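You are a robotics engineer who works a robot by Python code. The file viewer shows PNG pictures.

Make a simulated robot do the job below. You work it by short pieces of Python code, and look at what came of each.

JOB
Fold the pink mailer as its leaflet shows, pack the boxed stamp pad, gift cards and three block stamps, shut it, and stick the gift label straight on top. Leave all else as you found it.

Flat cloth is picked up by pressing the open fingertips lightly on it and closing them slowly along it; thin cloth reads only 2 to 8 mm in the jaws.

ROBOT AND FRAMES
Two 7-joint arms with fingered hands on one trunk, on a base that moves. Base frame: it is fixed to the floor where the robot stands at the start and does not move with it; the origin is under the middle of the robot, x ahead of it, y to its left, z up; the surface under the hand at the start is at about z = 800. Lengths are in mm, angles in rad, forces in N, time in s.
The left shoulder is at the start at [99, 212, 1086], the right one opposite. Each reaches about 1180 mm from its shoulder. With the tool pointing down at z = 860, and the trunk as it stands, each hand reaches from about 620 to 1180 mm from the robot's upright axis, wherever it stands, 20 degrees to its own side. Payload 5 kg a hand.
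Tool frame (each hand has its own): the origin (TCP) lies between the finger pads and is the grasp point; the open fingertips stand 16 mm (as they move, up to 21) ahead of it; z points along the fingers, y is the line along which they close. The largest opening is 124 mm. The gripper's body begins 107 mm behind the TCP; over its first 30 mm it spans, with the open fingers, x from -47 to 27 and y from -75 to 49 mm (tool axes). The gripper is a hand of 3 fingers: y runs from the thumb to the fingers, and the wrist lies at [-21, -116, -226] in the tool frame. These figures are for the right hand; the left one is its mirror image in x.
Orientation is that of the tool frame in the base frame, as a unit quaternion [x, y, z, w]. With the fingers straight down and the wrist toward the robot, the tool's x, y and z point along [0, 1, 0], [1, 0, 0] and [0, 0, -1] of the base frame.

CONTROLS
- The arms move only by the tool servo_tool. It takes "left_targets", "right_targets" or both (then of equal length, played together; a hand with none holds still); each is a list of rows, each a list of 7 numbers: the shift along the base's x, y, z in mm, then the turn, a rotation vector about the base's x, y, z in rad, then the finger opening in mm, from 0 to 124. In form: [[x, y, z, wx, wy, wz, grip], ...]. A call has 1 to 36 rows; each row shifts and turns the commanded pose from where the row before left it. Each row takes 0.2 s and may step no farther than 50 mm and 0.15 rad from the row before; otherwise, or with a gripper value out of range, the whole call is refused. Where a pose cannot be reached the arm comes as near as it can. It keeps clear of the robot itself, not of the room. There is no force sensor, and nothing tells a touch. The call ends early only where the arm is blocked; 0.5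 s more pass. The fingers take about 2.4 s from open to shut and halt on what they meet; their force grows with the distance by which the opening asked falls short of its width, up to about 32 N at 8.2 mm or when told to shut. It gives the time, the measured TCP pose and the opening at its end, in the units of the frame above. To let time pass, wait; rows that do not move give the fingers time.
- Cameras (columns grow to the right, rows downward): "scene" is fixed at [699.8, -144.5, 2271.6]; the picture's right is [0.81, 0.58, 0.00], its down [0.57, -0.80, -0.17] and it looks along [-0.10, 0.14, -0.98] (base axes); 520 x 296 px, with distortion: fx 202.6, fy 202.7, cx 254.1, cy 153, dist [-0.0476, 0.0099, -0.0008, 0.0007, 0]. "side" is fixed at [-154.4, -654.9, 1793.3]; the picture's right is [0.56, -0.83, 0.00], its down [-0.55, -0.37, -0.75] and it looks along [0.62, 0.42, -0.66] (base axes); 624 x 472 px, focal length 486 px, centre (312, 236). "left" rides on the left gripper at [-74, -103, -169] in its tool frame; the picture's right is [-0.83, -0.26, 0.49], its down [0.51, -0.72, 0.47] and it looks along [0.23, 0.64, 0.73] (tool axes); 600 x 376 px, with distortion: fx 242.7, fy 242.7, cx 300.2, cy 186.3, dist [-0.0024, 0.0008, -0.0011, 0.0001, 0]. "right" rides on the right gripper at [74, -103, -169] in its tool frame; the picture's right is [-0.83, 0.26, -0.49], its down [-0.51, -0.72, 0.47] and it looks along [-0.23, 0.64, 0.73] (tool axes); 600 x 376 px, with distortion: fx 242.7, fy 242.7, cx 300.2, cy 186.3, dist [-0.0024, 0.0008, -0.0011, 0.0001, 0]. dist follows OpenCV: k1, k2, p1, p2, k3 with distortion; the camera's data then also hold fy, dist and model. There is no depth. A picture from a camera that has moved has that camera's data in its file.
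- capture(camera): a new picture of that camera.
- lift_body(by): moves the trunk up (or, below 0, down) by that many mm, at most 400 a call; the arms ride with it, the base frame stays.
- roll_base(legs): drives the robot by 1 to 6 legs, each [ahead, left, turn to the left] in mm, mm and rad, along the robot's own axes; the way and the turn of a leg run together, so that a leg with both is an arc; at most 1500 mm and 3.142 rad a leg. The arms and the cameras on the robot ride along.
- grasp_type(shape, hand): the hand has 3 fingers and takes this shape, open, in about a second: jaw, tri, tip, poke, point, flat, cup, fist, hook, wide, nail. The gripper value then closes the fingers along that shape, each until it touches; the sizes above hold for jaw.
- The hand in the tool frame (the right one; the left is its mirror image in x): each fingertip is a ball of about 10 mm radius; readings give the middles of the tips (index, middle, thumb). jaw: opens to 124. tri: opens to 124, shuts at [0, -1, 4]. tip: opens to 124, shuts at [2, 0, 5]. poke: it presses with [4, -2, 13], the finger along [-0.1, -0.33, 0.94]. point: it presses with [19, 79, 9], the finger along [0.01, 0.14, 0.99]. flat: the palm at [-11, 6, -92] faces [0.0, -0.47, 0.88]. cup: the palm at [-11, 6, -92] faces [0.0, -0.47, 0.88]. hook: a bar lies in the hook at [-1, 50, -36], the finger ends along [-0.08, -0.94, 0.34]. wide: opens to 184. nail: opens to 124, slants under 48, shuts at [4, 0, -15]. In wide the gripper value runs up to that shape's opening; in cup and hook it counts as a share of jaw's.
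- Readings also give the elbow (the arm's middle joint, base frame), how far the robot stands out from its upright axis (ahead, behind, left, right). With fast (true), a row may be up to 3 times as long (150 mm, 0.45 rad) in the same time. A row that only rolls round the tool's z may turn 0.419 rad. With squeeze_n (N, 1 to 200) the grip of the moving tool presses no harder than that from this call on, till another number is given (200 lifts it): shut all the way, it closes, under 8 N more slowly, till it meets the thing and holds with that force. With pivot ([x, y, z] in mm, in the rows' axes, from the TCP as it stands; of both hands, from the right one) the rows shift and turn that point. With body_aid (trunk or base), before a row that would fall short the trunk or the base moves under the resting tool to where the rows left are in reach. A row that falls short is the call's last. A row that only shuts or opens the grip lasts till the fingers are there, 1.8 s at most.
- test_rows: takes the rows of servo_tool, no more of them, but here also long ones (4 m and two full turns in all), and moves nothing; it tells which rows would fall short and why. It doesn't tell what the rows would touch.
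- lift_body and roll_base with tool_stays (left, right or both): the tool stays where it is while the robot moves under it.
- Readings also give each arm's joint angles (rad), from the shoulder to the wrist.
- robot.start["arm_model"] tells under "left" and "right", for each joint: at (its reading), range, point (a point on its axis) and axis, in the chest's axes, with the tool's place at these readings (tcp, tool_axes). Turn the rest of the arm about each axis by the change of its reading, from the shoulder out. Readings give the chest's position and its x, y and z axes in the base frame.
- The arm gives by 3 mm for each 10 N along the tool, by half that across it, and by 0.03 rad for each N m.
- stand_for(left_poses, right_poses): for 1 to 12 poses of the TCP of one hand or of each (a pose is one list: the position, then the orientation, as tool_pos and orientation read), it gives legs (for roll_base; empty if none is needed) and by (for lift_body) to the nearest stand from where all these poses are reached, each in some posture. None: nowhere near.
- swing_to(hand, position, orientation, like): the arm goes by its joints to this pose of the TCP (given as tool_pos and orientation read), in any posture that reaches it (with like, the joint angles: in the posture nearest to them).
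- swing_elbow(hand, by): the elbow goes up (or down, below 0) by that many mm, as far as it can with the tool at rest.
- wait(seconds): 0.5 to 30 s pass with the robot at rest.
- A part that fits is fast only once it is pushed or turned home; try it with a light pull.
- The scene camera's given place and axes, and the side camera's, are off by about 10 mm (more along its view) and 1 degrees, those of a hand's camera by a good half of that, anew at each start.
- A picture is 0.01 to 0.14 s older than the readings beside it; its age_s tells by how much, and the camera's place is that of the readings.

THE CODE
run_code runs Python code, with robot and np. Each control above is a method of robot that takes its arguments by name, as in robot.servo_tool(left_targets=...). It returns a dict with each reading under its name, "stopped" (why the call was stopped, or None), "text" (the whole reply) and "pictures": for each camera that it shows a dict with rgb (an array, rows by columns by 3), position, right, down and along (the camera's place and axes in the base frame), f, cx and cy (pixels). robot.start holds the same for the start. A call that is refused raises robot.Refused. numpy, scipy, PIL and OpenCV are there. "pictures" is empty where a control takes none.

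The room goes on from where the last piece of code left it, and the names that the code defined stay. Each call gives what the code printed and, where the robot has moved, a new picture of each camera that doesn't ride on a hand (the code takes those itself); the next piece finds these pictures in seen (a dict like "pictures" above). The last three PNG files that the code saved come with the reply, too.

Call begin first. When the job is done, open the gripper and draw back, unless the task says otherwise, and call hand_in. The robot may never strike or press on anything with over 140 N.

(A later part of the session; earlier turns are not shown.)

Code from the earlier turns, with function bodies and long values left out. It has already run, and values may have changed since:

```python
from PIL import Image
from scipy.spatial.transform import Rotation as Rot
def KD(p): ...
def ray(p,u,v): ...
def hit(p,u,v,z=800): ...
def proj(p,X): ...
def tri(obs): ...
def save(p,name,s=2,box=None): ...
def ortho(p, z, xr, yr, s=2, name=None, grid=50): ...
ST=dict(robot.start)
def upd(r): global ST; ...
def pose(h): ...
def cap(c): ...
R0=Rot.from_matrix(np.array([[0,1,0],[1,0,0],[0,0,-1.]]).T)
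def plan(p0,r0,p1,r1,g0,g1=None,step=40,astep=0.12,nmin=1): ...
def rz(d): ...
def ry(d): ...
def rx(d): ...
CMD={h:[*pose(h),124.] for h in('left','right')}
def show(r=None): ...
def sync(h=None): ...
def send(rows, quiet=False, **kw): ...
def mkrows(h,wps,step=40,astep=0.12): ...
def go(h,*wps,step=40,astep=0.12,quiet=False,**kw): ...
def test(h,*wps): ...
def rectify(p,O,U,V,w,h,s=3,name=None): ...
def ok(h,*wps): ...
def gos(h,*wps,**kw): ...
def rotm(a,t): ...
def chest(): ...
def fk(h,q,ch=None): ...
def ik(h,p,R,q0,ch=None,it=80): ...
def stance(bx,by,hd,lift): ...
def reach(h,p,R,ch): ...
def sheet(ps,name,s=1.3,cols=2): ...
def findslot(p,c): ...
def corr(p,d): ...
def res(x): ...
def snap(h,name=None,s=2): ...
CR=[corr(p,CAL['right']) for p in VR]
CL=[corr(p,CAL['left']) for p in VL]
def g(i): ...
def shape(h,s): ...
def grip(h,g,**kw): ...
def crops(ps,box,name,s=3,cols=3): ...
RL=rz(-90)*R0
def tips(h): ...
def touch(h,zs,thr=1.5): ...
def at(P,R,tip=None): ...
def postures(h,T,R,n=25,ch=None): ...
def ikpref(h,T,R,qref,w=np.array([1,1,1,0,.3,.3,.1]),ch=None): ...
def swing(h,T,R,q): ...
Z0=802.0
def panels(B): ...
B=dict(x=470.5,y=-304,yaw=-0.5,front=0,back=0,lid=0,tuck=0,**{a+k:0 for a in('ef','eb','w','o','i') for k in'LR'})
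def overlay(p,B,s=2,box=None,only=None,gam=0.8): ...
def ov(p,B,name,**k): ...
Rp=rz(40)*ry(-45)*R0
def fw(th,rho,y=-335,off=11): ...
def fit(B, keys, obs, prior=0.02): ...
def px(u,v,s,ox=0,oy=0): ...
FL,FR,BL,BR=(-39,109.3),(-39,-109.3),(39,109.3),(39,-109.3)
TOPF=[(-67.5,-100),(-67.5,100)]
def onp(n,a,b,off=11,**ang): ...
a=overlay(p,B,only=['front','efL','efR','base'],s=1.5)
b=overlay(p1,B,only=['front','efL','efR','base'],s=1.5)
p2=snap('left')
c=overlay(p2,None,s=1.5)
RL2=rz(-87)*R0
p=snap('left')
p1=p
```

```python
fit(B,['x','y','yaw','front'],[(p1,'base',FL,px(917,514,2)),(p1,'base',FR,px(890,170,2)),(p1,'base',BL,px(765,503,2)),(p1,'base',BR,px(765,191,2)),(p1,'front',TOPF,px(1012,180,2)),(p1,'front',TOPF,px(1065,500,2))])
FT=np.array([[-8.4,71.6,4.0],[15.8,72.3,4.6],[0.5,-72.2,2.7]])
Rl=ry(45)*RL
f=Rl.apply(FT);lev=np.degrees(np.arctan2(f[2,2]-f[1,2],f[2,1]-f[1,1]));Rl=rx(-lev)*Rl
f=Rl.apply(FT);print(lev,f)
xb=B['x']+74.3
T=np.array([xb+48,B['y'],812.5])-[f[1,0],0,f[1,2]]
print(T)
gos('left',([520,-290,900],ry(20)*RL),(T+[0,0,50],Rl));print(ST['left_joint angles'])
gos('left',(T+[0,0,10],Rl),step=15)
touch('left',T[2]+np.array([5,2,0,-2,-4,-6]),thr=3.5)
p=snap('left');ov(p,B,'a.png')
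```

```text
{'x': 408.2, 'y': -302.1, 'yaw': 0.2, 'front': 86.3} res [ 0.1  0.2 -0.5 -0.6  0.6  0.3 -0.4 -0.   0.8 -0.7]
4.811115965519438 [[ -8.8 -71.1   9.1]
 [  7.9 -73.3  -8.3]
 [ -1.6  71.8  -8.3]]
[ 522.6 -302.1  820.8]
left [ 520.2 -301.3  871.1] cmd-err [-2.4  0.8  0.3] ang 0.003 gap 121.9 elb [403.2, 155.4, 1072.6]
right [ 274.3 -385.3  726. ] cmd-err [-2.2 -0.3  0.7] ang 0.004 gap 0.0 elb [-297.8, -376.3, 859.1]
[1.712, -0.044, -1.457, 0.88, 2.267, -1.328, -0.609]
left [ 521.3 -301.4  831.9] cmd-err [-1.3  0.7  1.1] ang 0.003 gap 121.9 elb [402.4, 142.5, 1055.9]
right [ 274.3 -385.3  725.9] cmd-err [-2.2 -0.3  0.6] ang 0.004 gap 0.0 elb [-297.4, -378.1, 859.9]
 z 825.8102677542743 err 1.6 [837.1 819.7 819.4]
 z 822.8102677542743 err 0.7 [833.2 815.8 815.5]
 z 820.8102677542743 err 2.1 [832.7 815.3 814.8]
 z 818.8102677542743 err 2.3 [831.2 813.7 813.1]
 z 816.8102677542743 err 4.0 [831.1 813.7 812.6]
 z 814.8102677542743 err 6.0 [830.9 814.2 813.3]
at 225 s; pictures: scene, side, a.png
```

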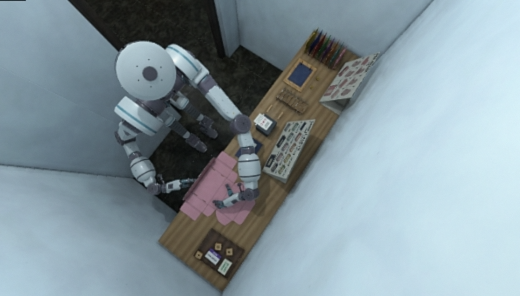

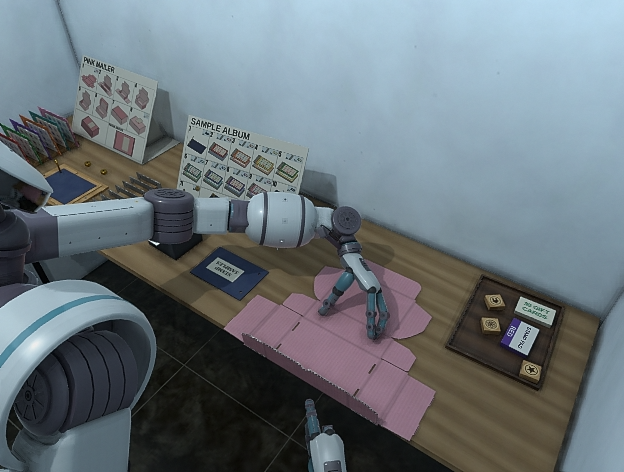

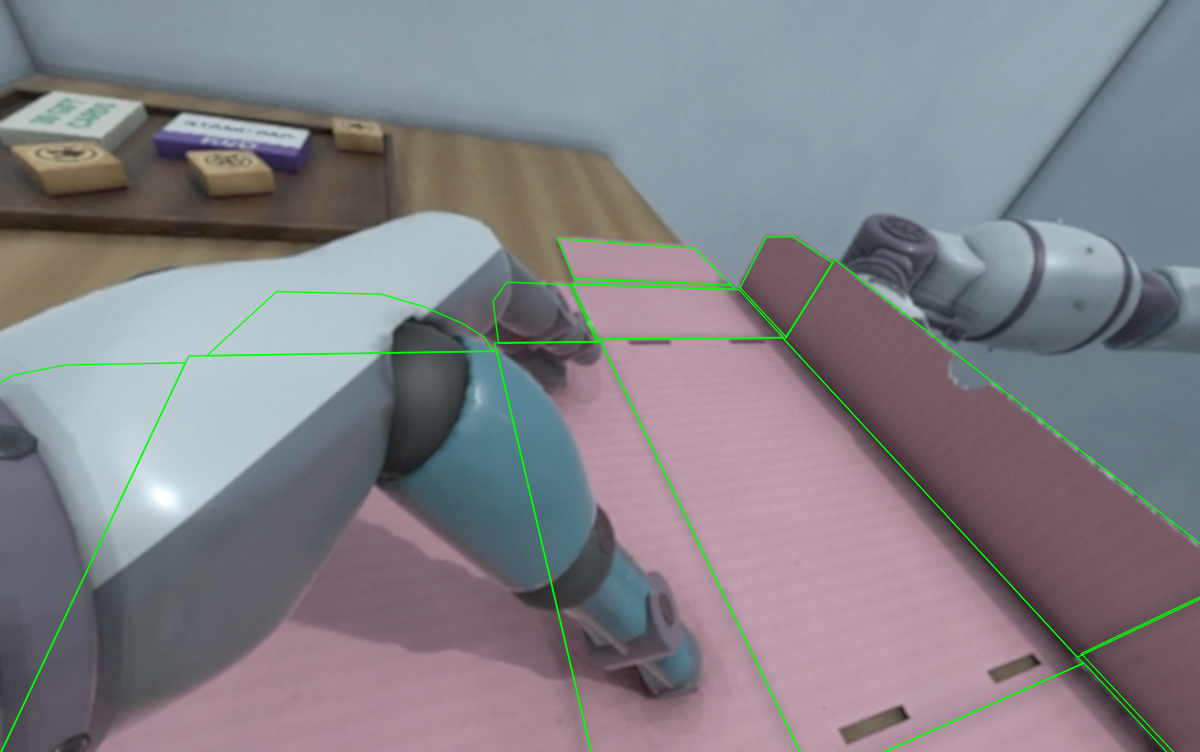

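```python
T=T+[-13,0,0]
go('left',(CMD['left'][0]+[0,0,25],),(T+[0,0,20],),quiet=True)
r=upd(robot.swing_elbow(hand='left',by=70));print(r['left_joint angles'],r['left_elbow'])
go('left',(T+[0,0,5],),(T+[0,0,-7],None,None,4))
def bw(th,rho,y=-310,off=11):
    t=np.radians(th);return [xb-rho*np.cos(t)-off*np.sin(t),y,Z0+rho*np.sin(t)-off*np.cos(t)]
print(ok('right',at([337,-310,780],Rp),at(bw(30,128),Rp),at(bw(60,125),Rp),at(bw(100,125),Rp)))
go('right',at([320,-310,780],Rp),at([337.5,-310,780],Rp),step=8,quiet=True)
go('right',*[at(bw(t,r),Rp) for t,r in[(0,145),(4,144),(8,140),(14,133),(22,128),(31,125),(40,125)]],step=8)
p=snap('left','a.png');p=snap('right','b.png')
```

```text
[1.848, -0.054, -1.85, 0.894, 2.686, -1.182, -0.782] [418.1, 150.8, 1123.1]
left [ 509.5 -301.8  820.2] cmd-err [-0.1  0.3  6.4] ang 0.013 gap 120.0 elb [411.2, 146.5, 1084.5]
right [ 274.7 -386.4  726.4] cmd-err [-1.8 -1.4  1.1] ang 0.003 gap 0.0 elb [-297.0, -375.2, 859.5]
True
left [ 509.3 -302.3  821.8] cmd-err [-0.3 -0.2  8. ] ang 0.008 gap 111.9 elb [410.9, 145.7, 1087.2]
right [ 349.6 -361.5  819.1] cmd-err [-0.6 -1.5 -0.1] ang 0.003 gap 119.1 elb [-249.9, -431.0, 860.8]
at 236 s; pictures: scene, side, a.png, b.png
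```

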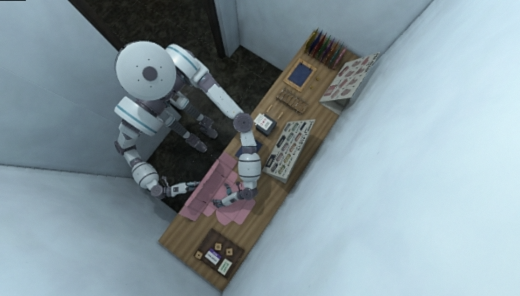

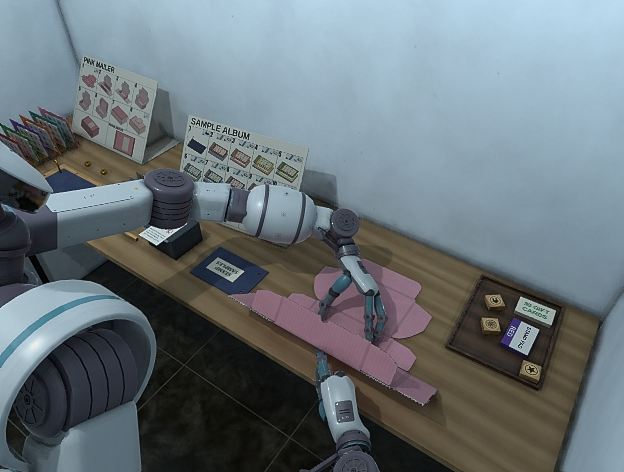

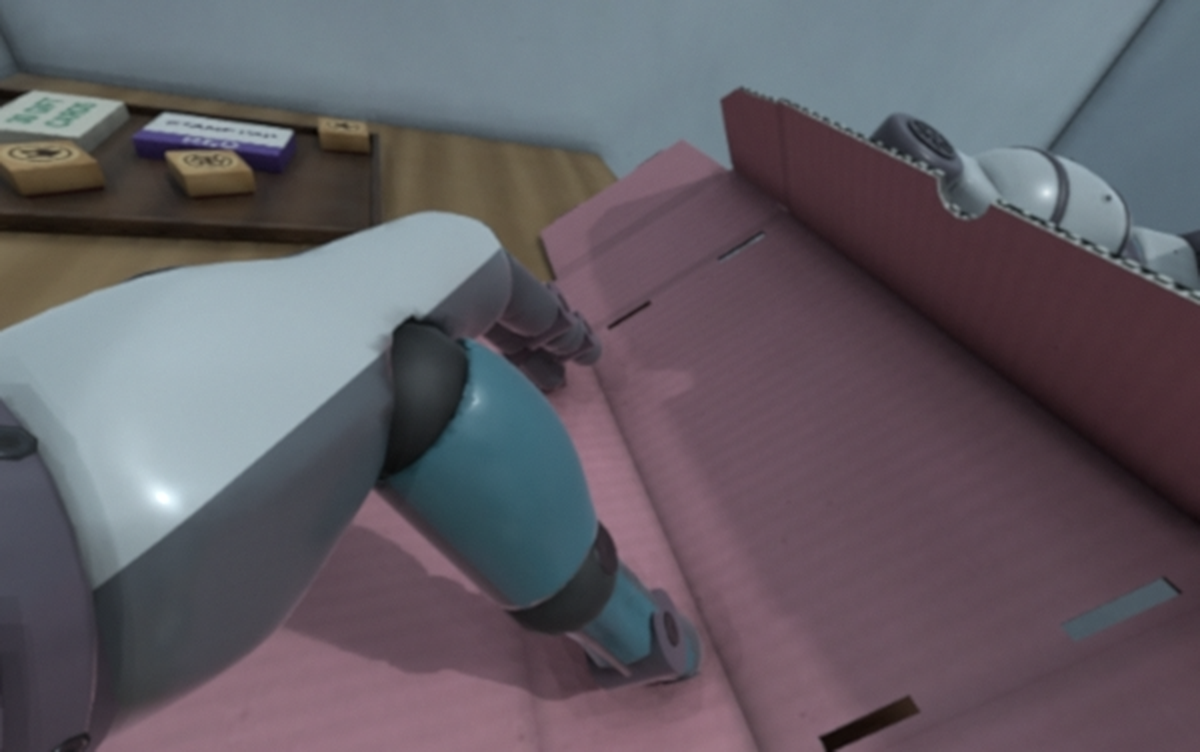

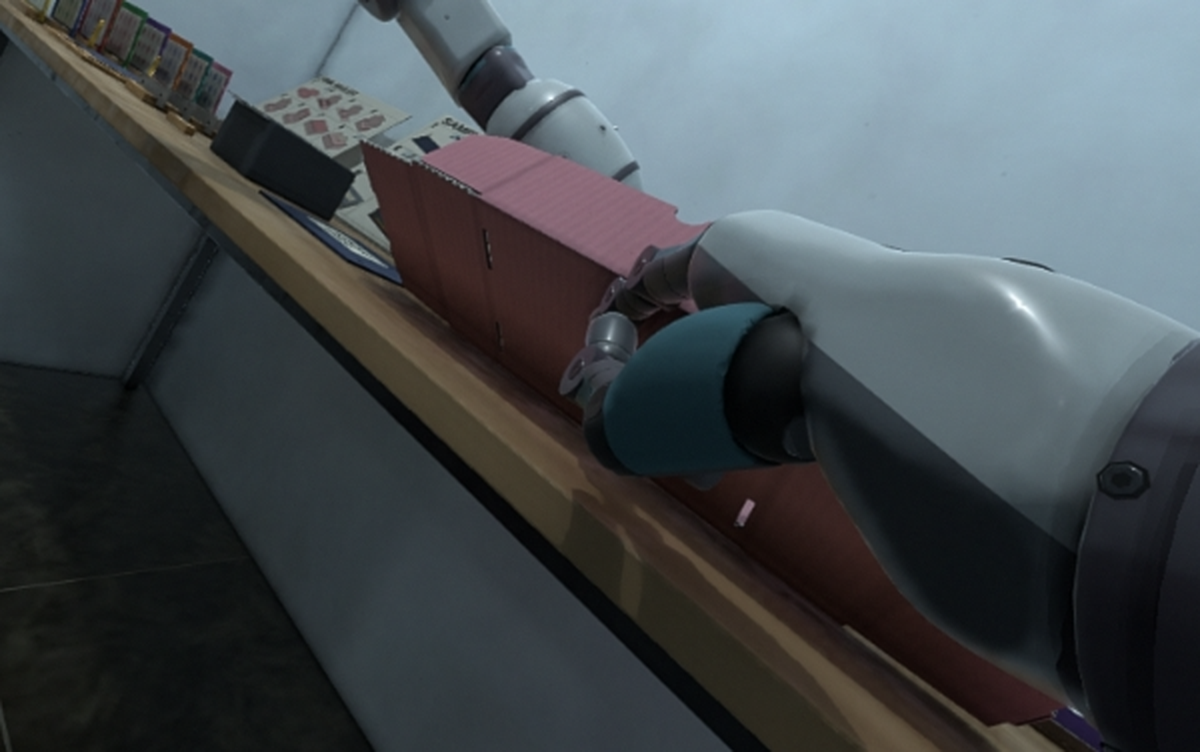

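```python
go('right',*[at(bw(t,125),Rp) for t in(48,57,66,75)],step=8)
def tilted(B,th):
    b=dict(B);t=np.radians(th);b['pitch']=th;b['x']=xb-74.3*np.cos(t);b['dz']=74.3*np.sin(t);b['back']=th;return b
p=snap('left');ov(p,tilted(B,75),'a.png');p=snap('right');ov(p,tilted(B,75),'b.png')
```

```text
left [ 509.4 -302.5  822. ] cmd-err [-0.2 -0.4  8.2] ang 0.009 gap 112.5 elb [407.5, 145.6, 1089.1]
right [ 409.3 -360.5  863.2] cmd-err [-0.7 -0.5 -2. ] ang 0.004 gap 0.3 elb [-190.3, -474.3, 855.4]
at 241 s; pictures: scene, side, a.png, b.png
```

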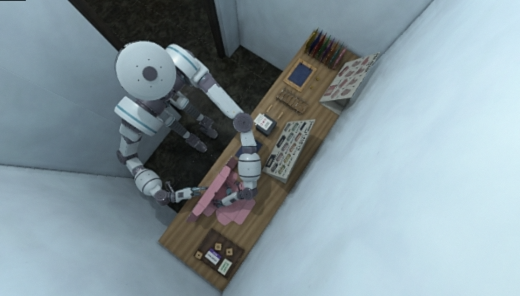

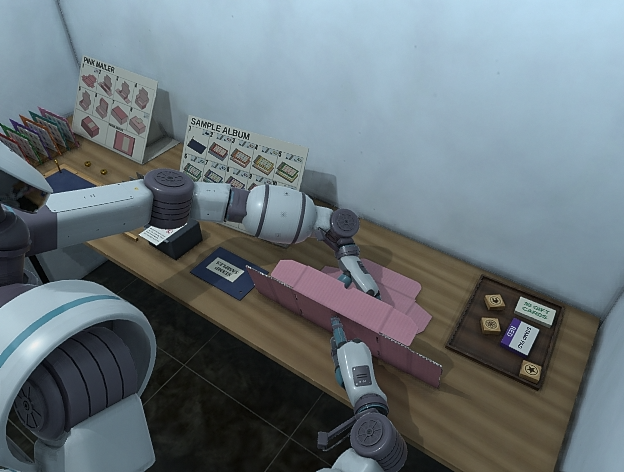

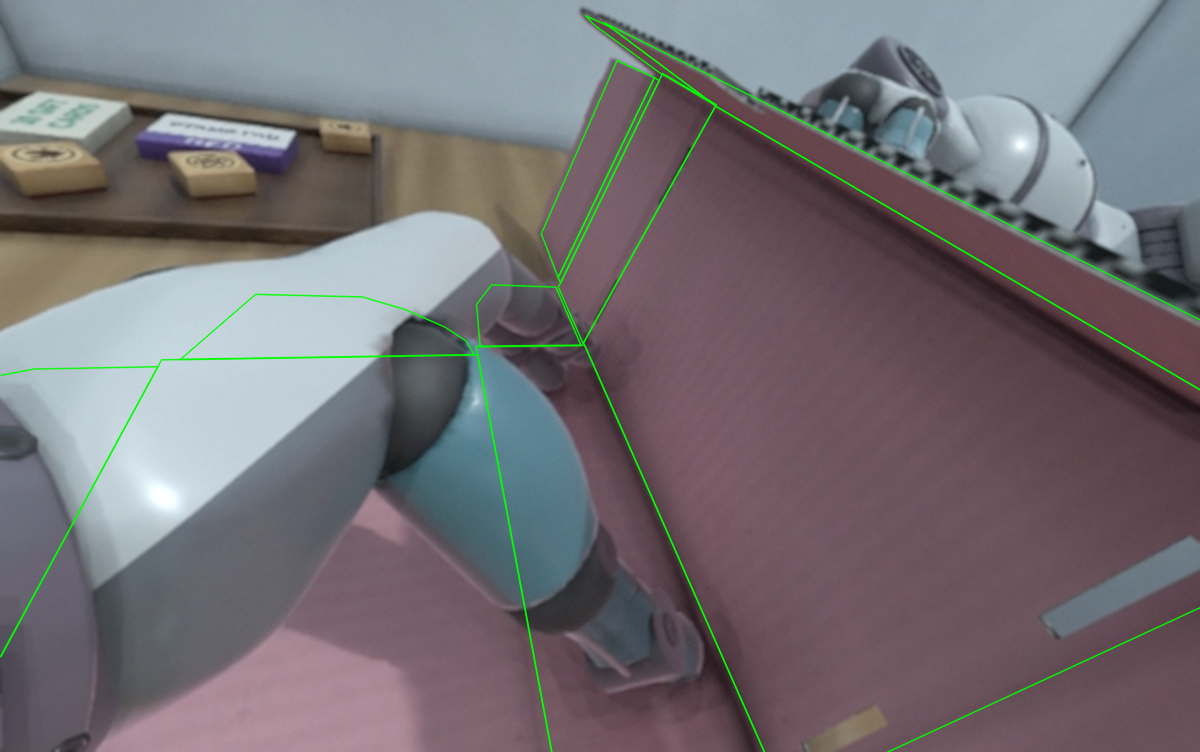

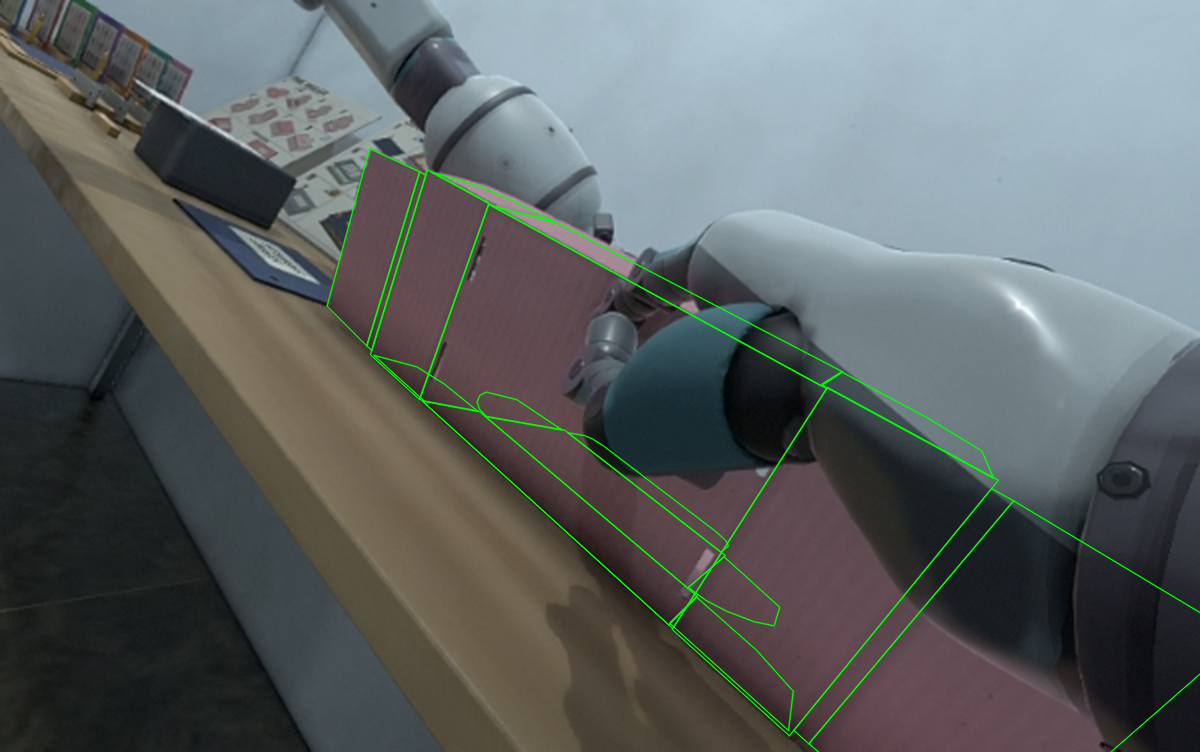

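```python
go('right',*[at(bw(t,125),Rp) for t in(84,92,98,102)],step=6)
p=snap('left');a=overlay(p,tilted(B,102),s=1.5);p=snap('right');b=overlay(p,tilted(B,102),s=1.5)
go('right',*[at(bw(t,125),Rp) for t in(90,75,60,45,35)],step=10)
p=snap('left');c=overlay(p,tilted(B,58),s=1.5);p=snap('right');d=overlay(p,tilted(B,58),s=1.5)
Image.fromarray(np.vstack([np.hstack([a,b]),np.hstack([c,d])])).save('b.png')
```

```text
left [ 509.6 -302.2  822.2] cmd-err [ 0.  -0.1  8.4] ang 0.011 gap 112.1 elb [408.8, 148.4, 1083.9]
right [ 466.9 -360.6  871.6] cmd-err [-1.3 -0.6 -0.2] ang 0.007 gap 0.3 elb [-134.7, -495.3, 855.8]
left [ 509.2 -302.3  822.2] cmd-err [-0.4 -0.2  8.4] ang 0.011 gap 112.7 elb [411.2, 147.1, 1089.7]
right [ 342.9 -360.9  810.5] cmd-err [-1.4 -0.9  0.5] ang 0.006 gap 0.3 elb [-258.5, -427.6, 856.8]
at 251 s; pictures: scene, side, b.png
```

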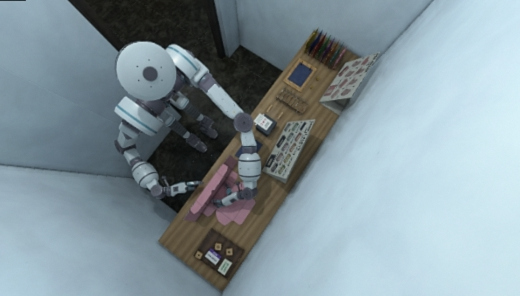

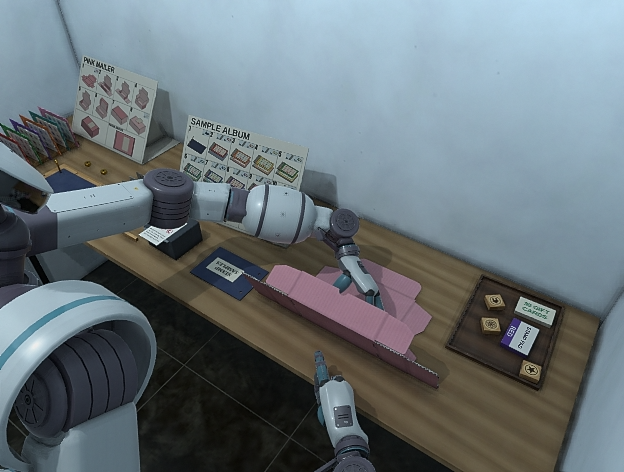

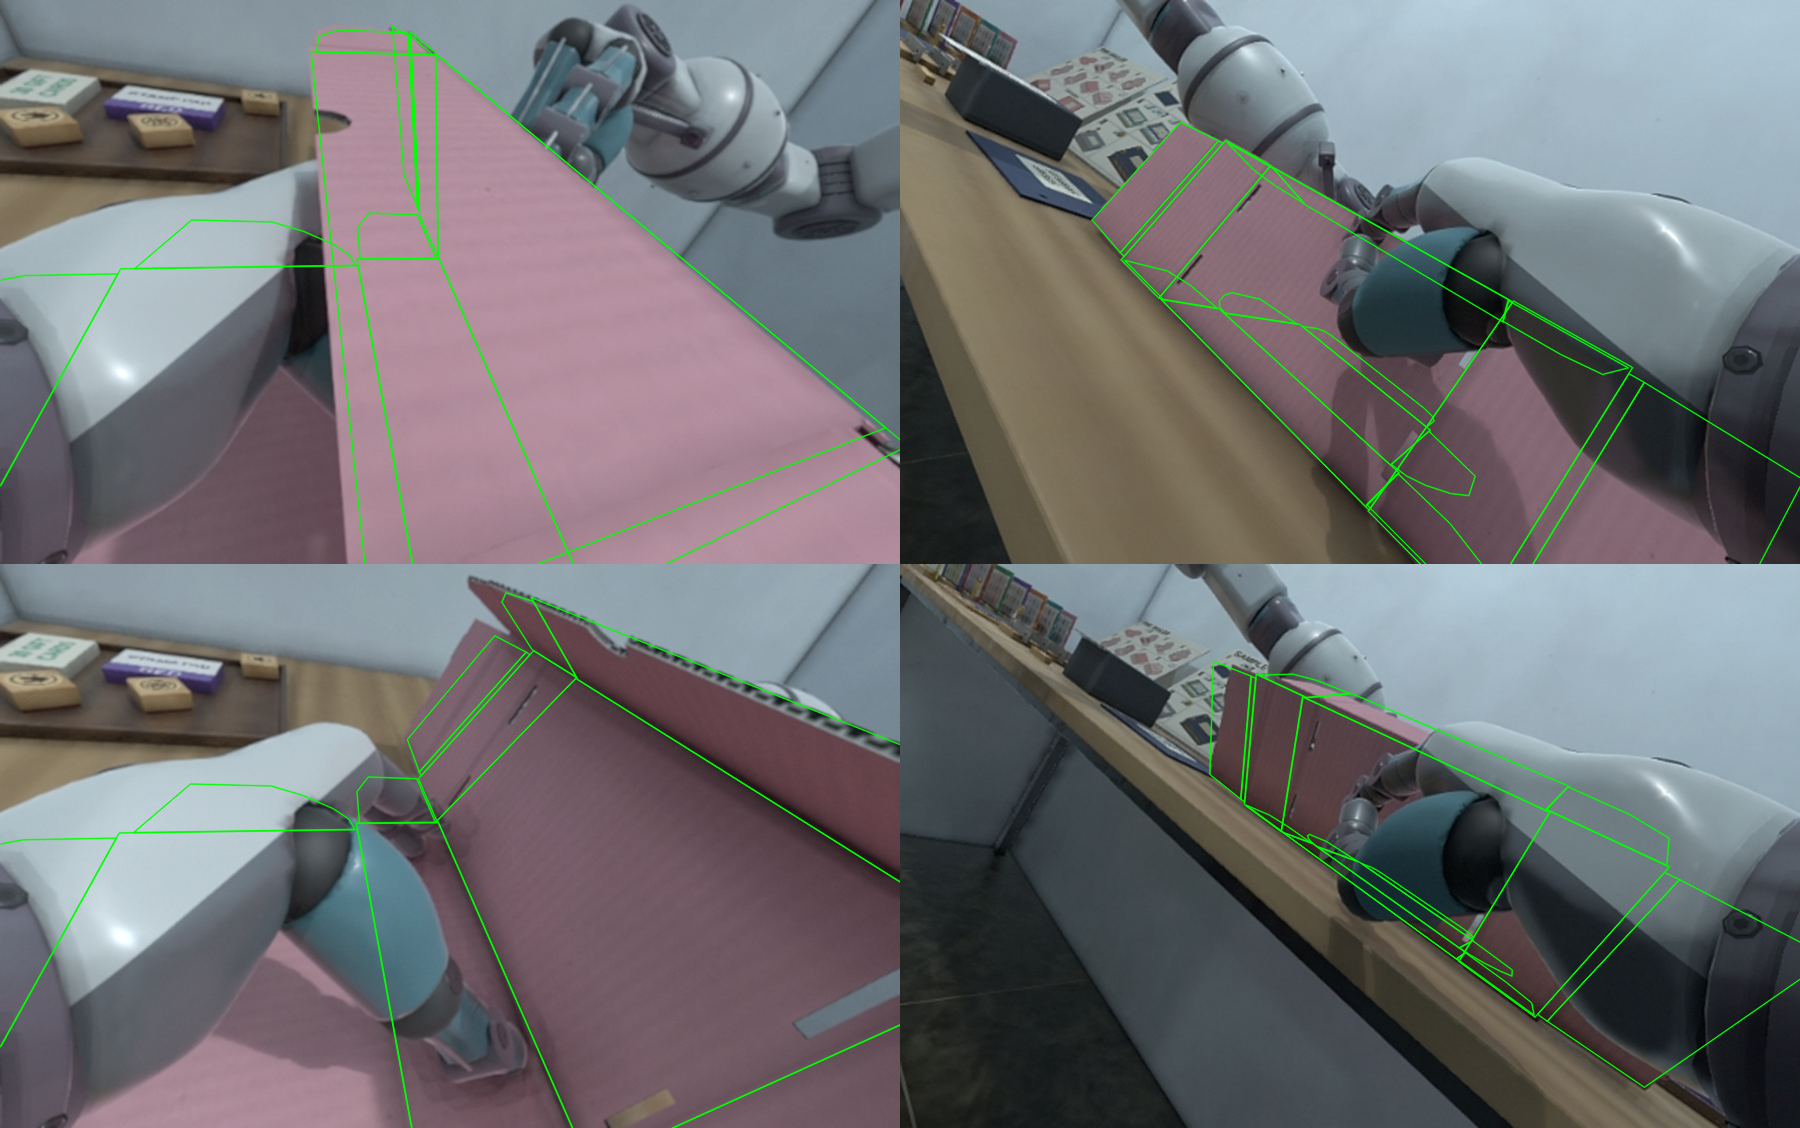

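```python
Rv=rz(70)*ry(-5)*R0
gos('right',at([340,-330,900],Rp),at([340,-480,980],rz(50)*ry(-25)*R0),at([430,-560,1000],Rv));print(ST['right_joint angles'])
def level(R,a,b,F=FT):
    f=R.apply(F);d=f[a]-f[b];ax=np.cross(d,[0,0,1.]);ax/=np.linalg.norm(ax)
    return Rot.from_rotvec(-ax*np.arcsin(d[2]/np.linalg.norm(d)))*R
Rh=level(ry(-15)*RL,0,2);f=Rh.apply(FT);print(f)
Th=np.array([xb-62,B['y'],814])-[f[0,0],0,f[0,2]]
C=np.array([xb,B['y'],Z0])
def flip(ph): return (C+ry(ph).apply(Th-C),ry(ph)*Rh)
print(flip(68)[0],flip(60)[0])
gos('left',(CMD['left'][0]+[0,0,20],None,124,5),flip(68),step=10)
p=snap('right');ov(p,tilted(B,60),'a.png')
```

```text
left [ 509.1 -302.4  822.1] cmd-err [-0.5 -0.3  8.3] ang 0.008 gap 112.7 elb [411.2, 147.1, 1089.7]
right [ 421.7 -639.1  990.4] cmd-err [-0.1 -0.  -2.9] ang 0.003 gap 0.3 elb [-34.1, -690.3, 1187.1]
[-0.105, 1.461, 0.649, 1.529, 2.19, -1.449, -1.36]
[[ -7.1 -71.7  -4.3]
 [ 16.5 -72.3   1.4]
 [  1.2  72.1  -4.3]]
[ 477.  -302.1  859. ] [ 469.1 -302.1  857.7]
left [ 475.2 -301.7  858.4] cmd-err [-1.8  0.4 -0.6] ang 0.005 gap 118.4 elb [407.6, 163.8, 1076.6]
right [ 424.2 -640.   989.7] cmd-err [ 2.4 -0.9 -3.6] ang 0.003 gap 0.3 elb [-36.9, -690.9, 1190.2]
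at 260 s; pictures: scene, side, a.png
```

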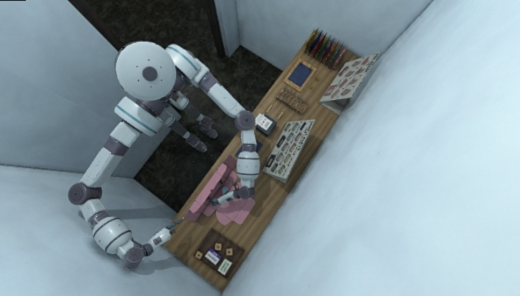

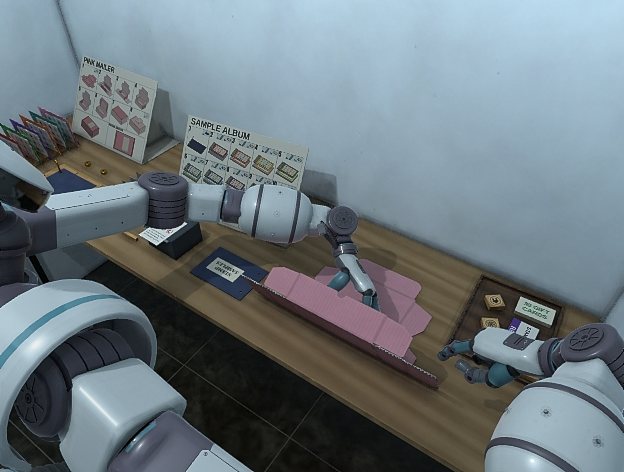

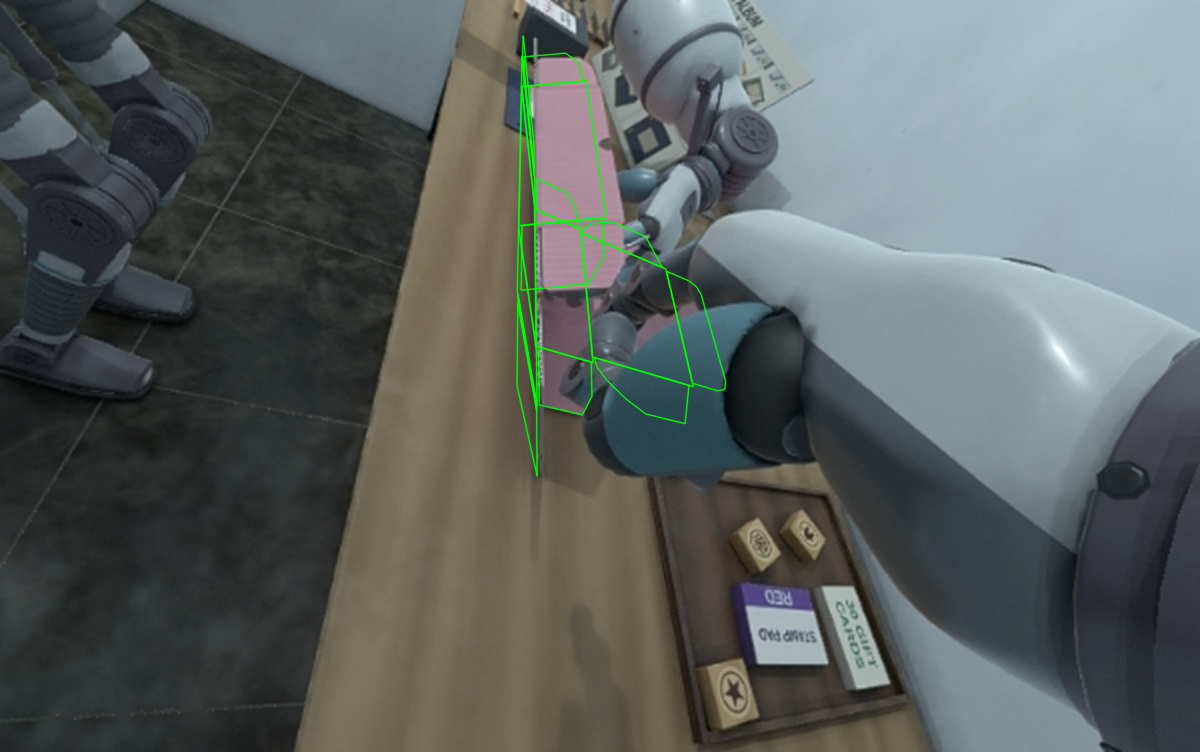

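```python
print(ST['stands out'])
gos('left',*[flip(a) for a in(60,52,44,36)],step=6,astep=0.06)
p=snap('right');b=tilted(B,36);b['back']=65;ov(p,b,'a.png')
```

```text
[848.0, 261.0, 279.0, 867.0]
left [ 445.9 -300.7  847.6] cmd-err [-1.7  1.4  0.2] ang 0.005 gap 118.4 elb [428.4, 234.1, 1154.6]
right [ 424.  -639.8  989.8] cmd-err [ 2.2 -0.7 -3.5] ang 0.003 gap 0.3 elb [-36.9, -690.9, 1190.2]
at 263 s; pictures: scene, side, a.png
```

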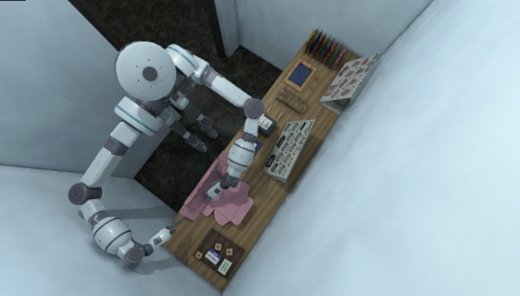

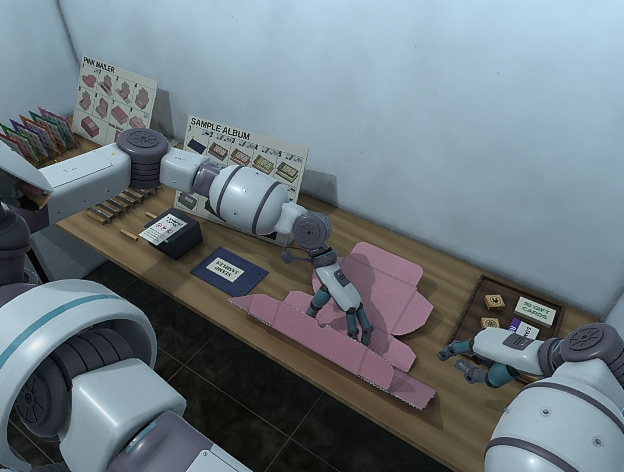

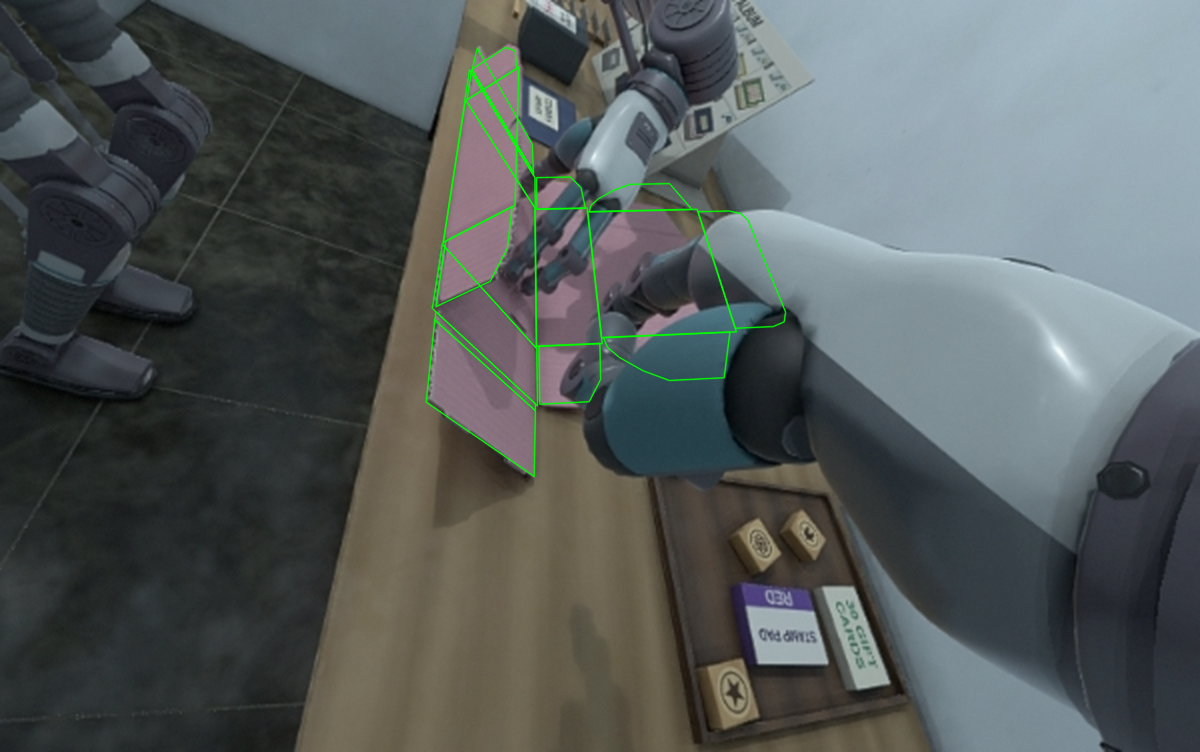

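```python
gos('right',at([410,-490,1000],rz(65)*R0));print(ST['stands out'],ST['right_joint angles'])
print(hit(CL[3],(1114-720)/1.2,(484-451)/1.2,801),hit(CL[3],(1038-720)/1.2,(536-451)/1.2,801),hit(CR[0],548/1.3,480/1.3,801),hit(CR[0],545/1.3,360/1.3,801))
gos('left',*[flip(a) for a in(28,20,12,5,0)],step=6,astep=0.06)
p=snap('right');B['back']=55;ov(p,B,'a.png');p1=p
p=snap('left');ov(p,B,'b.png');p2=p
```

```text
left [ 446.1 -301.   847.7] cmd-err [-1.5  1.1  0.3] ang 0.006 gap 118.4 elb [427.7, 235.2, 1158.7]
right [ 395.4 -567.6  998.8] cmd-err [ 0.6  0.7 -1.2] ang 0.005 gap 0.3 elb [-72.4, -683.4, 1150.2]
[750.0, 262.0, 312.0, 803.0] [-0.147, 1.349, 0.789, 1.817, 1.986, -1.419, -1.044]
[ 348.9 -808.3  801. ] [ 547.1 -835.9  801. ] [ 470.7 -826.7  801. ] [ 651.  -832.5  801. ]
left [ 425.3 -302.   817.8] cmd-err [-2.3  0.1 -0.5] ang 0.008 gap 118.4 elb [436.2, 224.2, 1214.6]
right [ 395.3 -567.5  999.1] cmd-err [ 0.5  0.8 -0.9] ang 0.005 gap 0.3 elb [-72.4, -683.4, 1150.2]
at 267 s; pictures: scene, side, a.png, b.png
```

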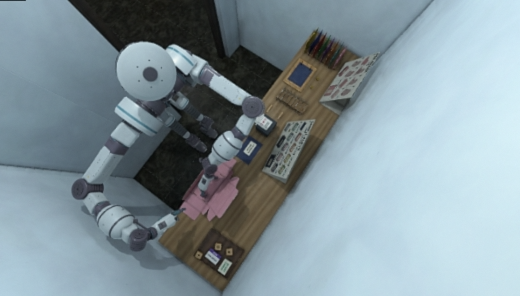

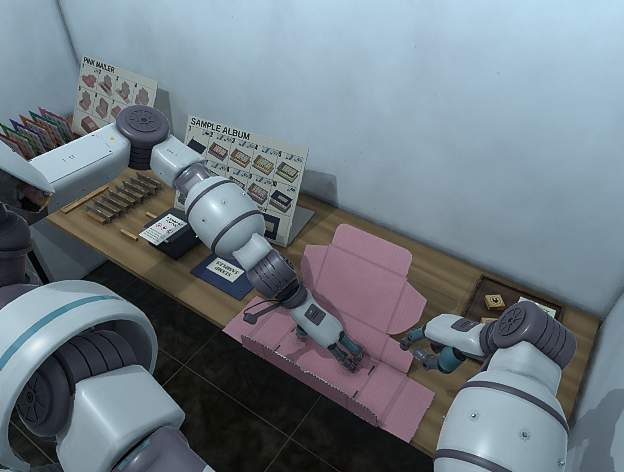

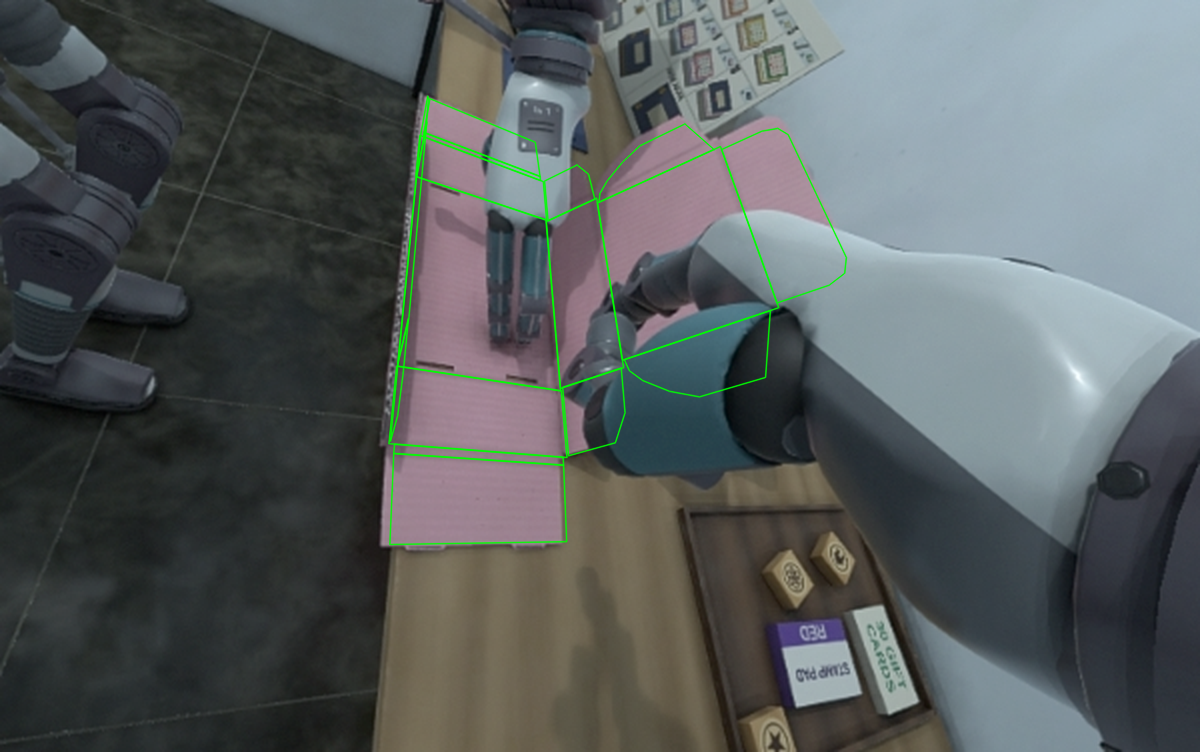

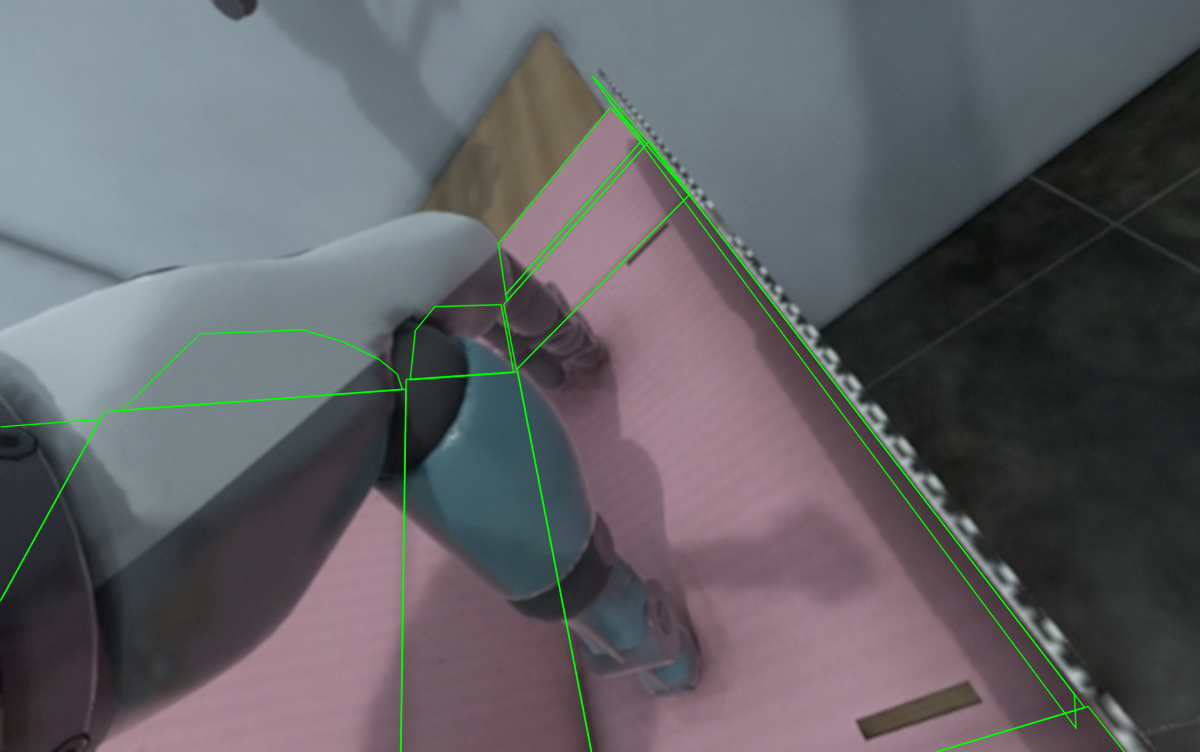

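```python
fit(B,['x','y','yaw','front','back','lid'],[(p2,'base',FL,px(919,711,2)),(p2,'base',FR,px(648,244,2)),(p1,'base',FR,px(435,365,2)),(p1,'base',BR,px(521,379,2)),(p2,'front',TOPF,px(900,445,2)),(p2,'front',TOPF,px(1080,668,2)),(p1,'lid',(144,105),px(718,139,2)),(p1,'wL',(117,58),px(681,116,2)),(p1,'back',(67.3,113),px(595,196,2))])
xb=B['x']+74.3
for lean,th in[(50,58),(35,80),(20,100),(5,133)]:
    P=onp('back',50,-65,back=th);R=ry(lean)*rz(90)*R0
    o=postures('right',*at(P,R),n=16)
    print(lean,P,[(round(a[0],2),np.round(a[1],1),a[2].round()) for a in o[:2]])
```

```text
{'x': 404.6, 'y': -303.8, 'yaw': 0.1, 'front': 85.2, 'back': 56.3, 'lid': 1.8} res [ 0.   0.6  0.1 -0.8  0.9  1.   0.6  0.7  0.4 -0.3 -1.2 -0.  -0.4  0.8 -1.   0.4]
50 [ 514.9 -368.5  838.6] [(np.float64(0.15), array([ 2. ,  0.7, -2.2,  0.8, -0.4,  1.9,  1.7]), array([ 330., -506., 1167.])), (np.float64(0.06), array([ 2. ,  0.7, -2.4,  0.8,  2.8, -1.8, -1.5]), array([ 339., -497., 1180.]))]
35 [ 498.6 -368.6  849.3] [(np.float64(0.35), array([ 1.9,  1. , -1.8,  1.1, -0.7,  1.7,  1.8]), array([ 250., -587., 1175.])), (np.float64(0.24), array([ 1.7,  1. , -1.4,  1.1,  2.2, -1.8, -1.2]), array([ 233., -588., 1122.]))]
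20 [ 481.2 -368.6  853.2] [(np.float64(0.26), array([ 1.2,  1. , -0.7,  1.4,  1.9, -1.7, -1.2]), array([ 156., -611., 1055.])), (np.float64(0.19), array([-1. ,  2. ,  1. ,  1.4, -0.7,  1.3,  1.7]), array([ 200., -625., 1239.]))]
5 [ 453.  -368.7  846.1] [(np.float64(0.72), array([ 1.5,  1.3, -1.2,  1.6,  2.1, -1.3, -1.4]), array([  92., -666., 1157.])), (np.float64(0.66), array([ 1.3,  1.3, -1. ,  1.7, -1.1,  1.3,  1.8]), array([  87., -663., 1134.]))]
at 267 s; pictures: none, as the robot has not moved
```

```python
def Rr(lean,yaw=90): return ry(lean)*rz(yaw)*R0
W=[at([520,-510,960],Rr(20)),at([545,-510,850],Rr(45)),at(onp('back',55,-65,28,back=56),Rr(45))]
A=[at(onp('back',r,-65,11,back=th),Rr(l)) for l,th,r in[(45,56,55),(40,68,54),(32,80,52),(24,92,50),(18,104,50),(14,116,50),(10,126,50),(10,135,50)]]
print(ok('right',*W,*A))
Rh=level(ry(-25)*RL,0,2);f=Rh.apply(FT);print(f)
Th=np.array([xb-78,B['y']+8,814])-[f[0,0],0,f[0,2]]
print(ok('left',(Th+[0,0,10],Rh)))
```

```text
right hand would fall short: row 4, 5 (row 4: joint 1, 5, 6 at its end (1 is at the shoulder); short by 35.0 mm and 0.122 rad; another posture of the arm reaches the last pose; with body_aid the robot looks for a place from which the rows are in reach)
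right fingertips at the last pose, as now bent (base frame): [[452.0, -368.0, 844.0], [495.0, -455.0, 908.0], [452.0, -409.0, 877.0]]
False
[[ -5.9 -71.8  -4.7]
 [ 16.3 -72.2   5. ]
 [  1.6  72.1  -4.7]]
True
at 267 s; pictures: scene, side
```

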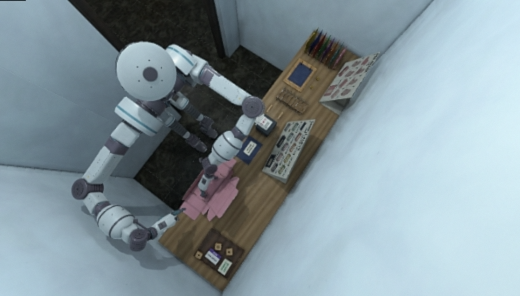

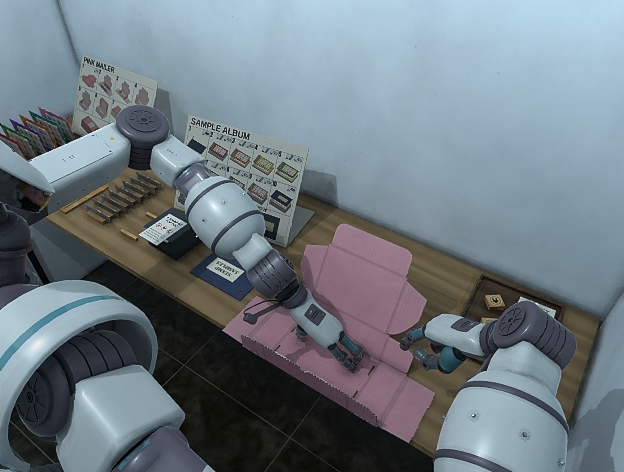

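```python
W=[at([520,-505,960],Rr(15)),at([570,-505,860],Rr(28)),at([565,-380,850],Rr(28))]
A=[at(onp('back',r,-68,11,back=th),Rr(l)) for l,th,r in[(28,56,55),(28,68,54),(26,80,52),(22,92,50),(18,104,50),(14,116,50),(10,126,50),(10,135,50)]]
good=ok('right',*W,*A);print(good)
go('left',(CMD['left'][0]+[0,0,8],),(Th+[0,0,8],Rh),(Th+[0,0,-6],None,None,4))
if good:
    go('right',W[0]);print(ST['stands out'],ST['right_joint angles'])
    go('right',W[1],step=25);print(ST['stands out'],ST['right_joint angles'])
    p=snap('right');ov(p,B,'a.png')
```

```text
True
left [ 405.1 -295.8  815.2] cmd-err [-1.8  0.   2.5] ang 0.008 gap 118.1 elb [434.3, 226.3, 1179.8]
right [ 395.  -567.3  999.2] cmd-err [ 0.2  1.  -0.8] ang 0.005 gap 0.3 elb [-71.1, -682.7, 1152.2]
left [ 405.8 -294.8  816.5] cmd-err [-1.1  1.   3.8] ang 0.012 gap 114.6 elb [430.3, 228.0, 1179.8]
right [ 539.3 -582.5  954.1] cmd-err [ 0.7 -0.1 -0.9] ang 0.003 gap 0.3 elb [208.2, -614.5, 1313.5]
[791.0, 262.0, 315.0, 790.0] [-0.656, 2.114, 0.625, 1.093, 2.663, -1.55, -1.745]
left [ 406.5 -295.6  817.8] cmd-err [-0.4  0.2  5.1] ang 0.014 gap 112.3 elb [435.4, 228.3, 1182.1]
right [ 584.3 -583.1  851.4] cmd-err [-2.7 -0.7  0.5] ang 0.006 gap 0.3 elb [334.0, -498.3, 1173.9]
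[890.0, 263.0, 313.0, 767.0] [-1.155, 2.454, 0.684, 0.393, 2.868, -1.873, -1.861]
at 274 s; pictures: scene, side, a.png
```

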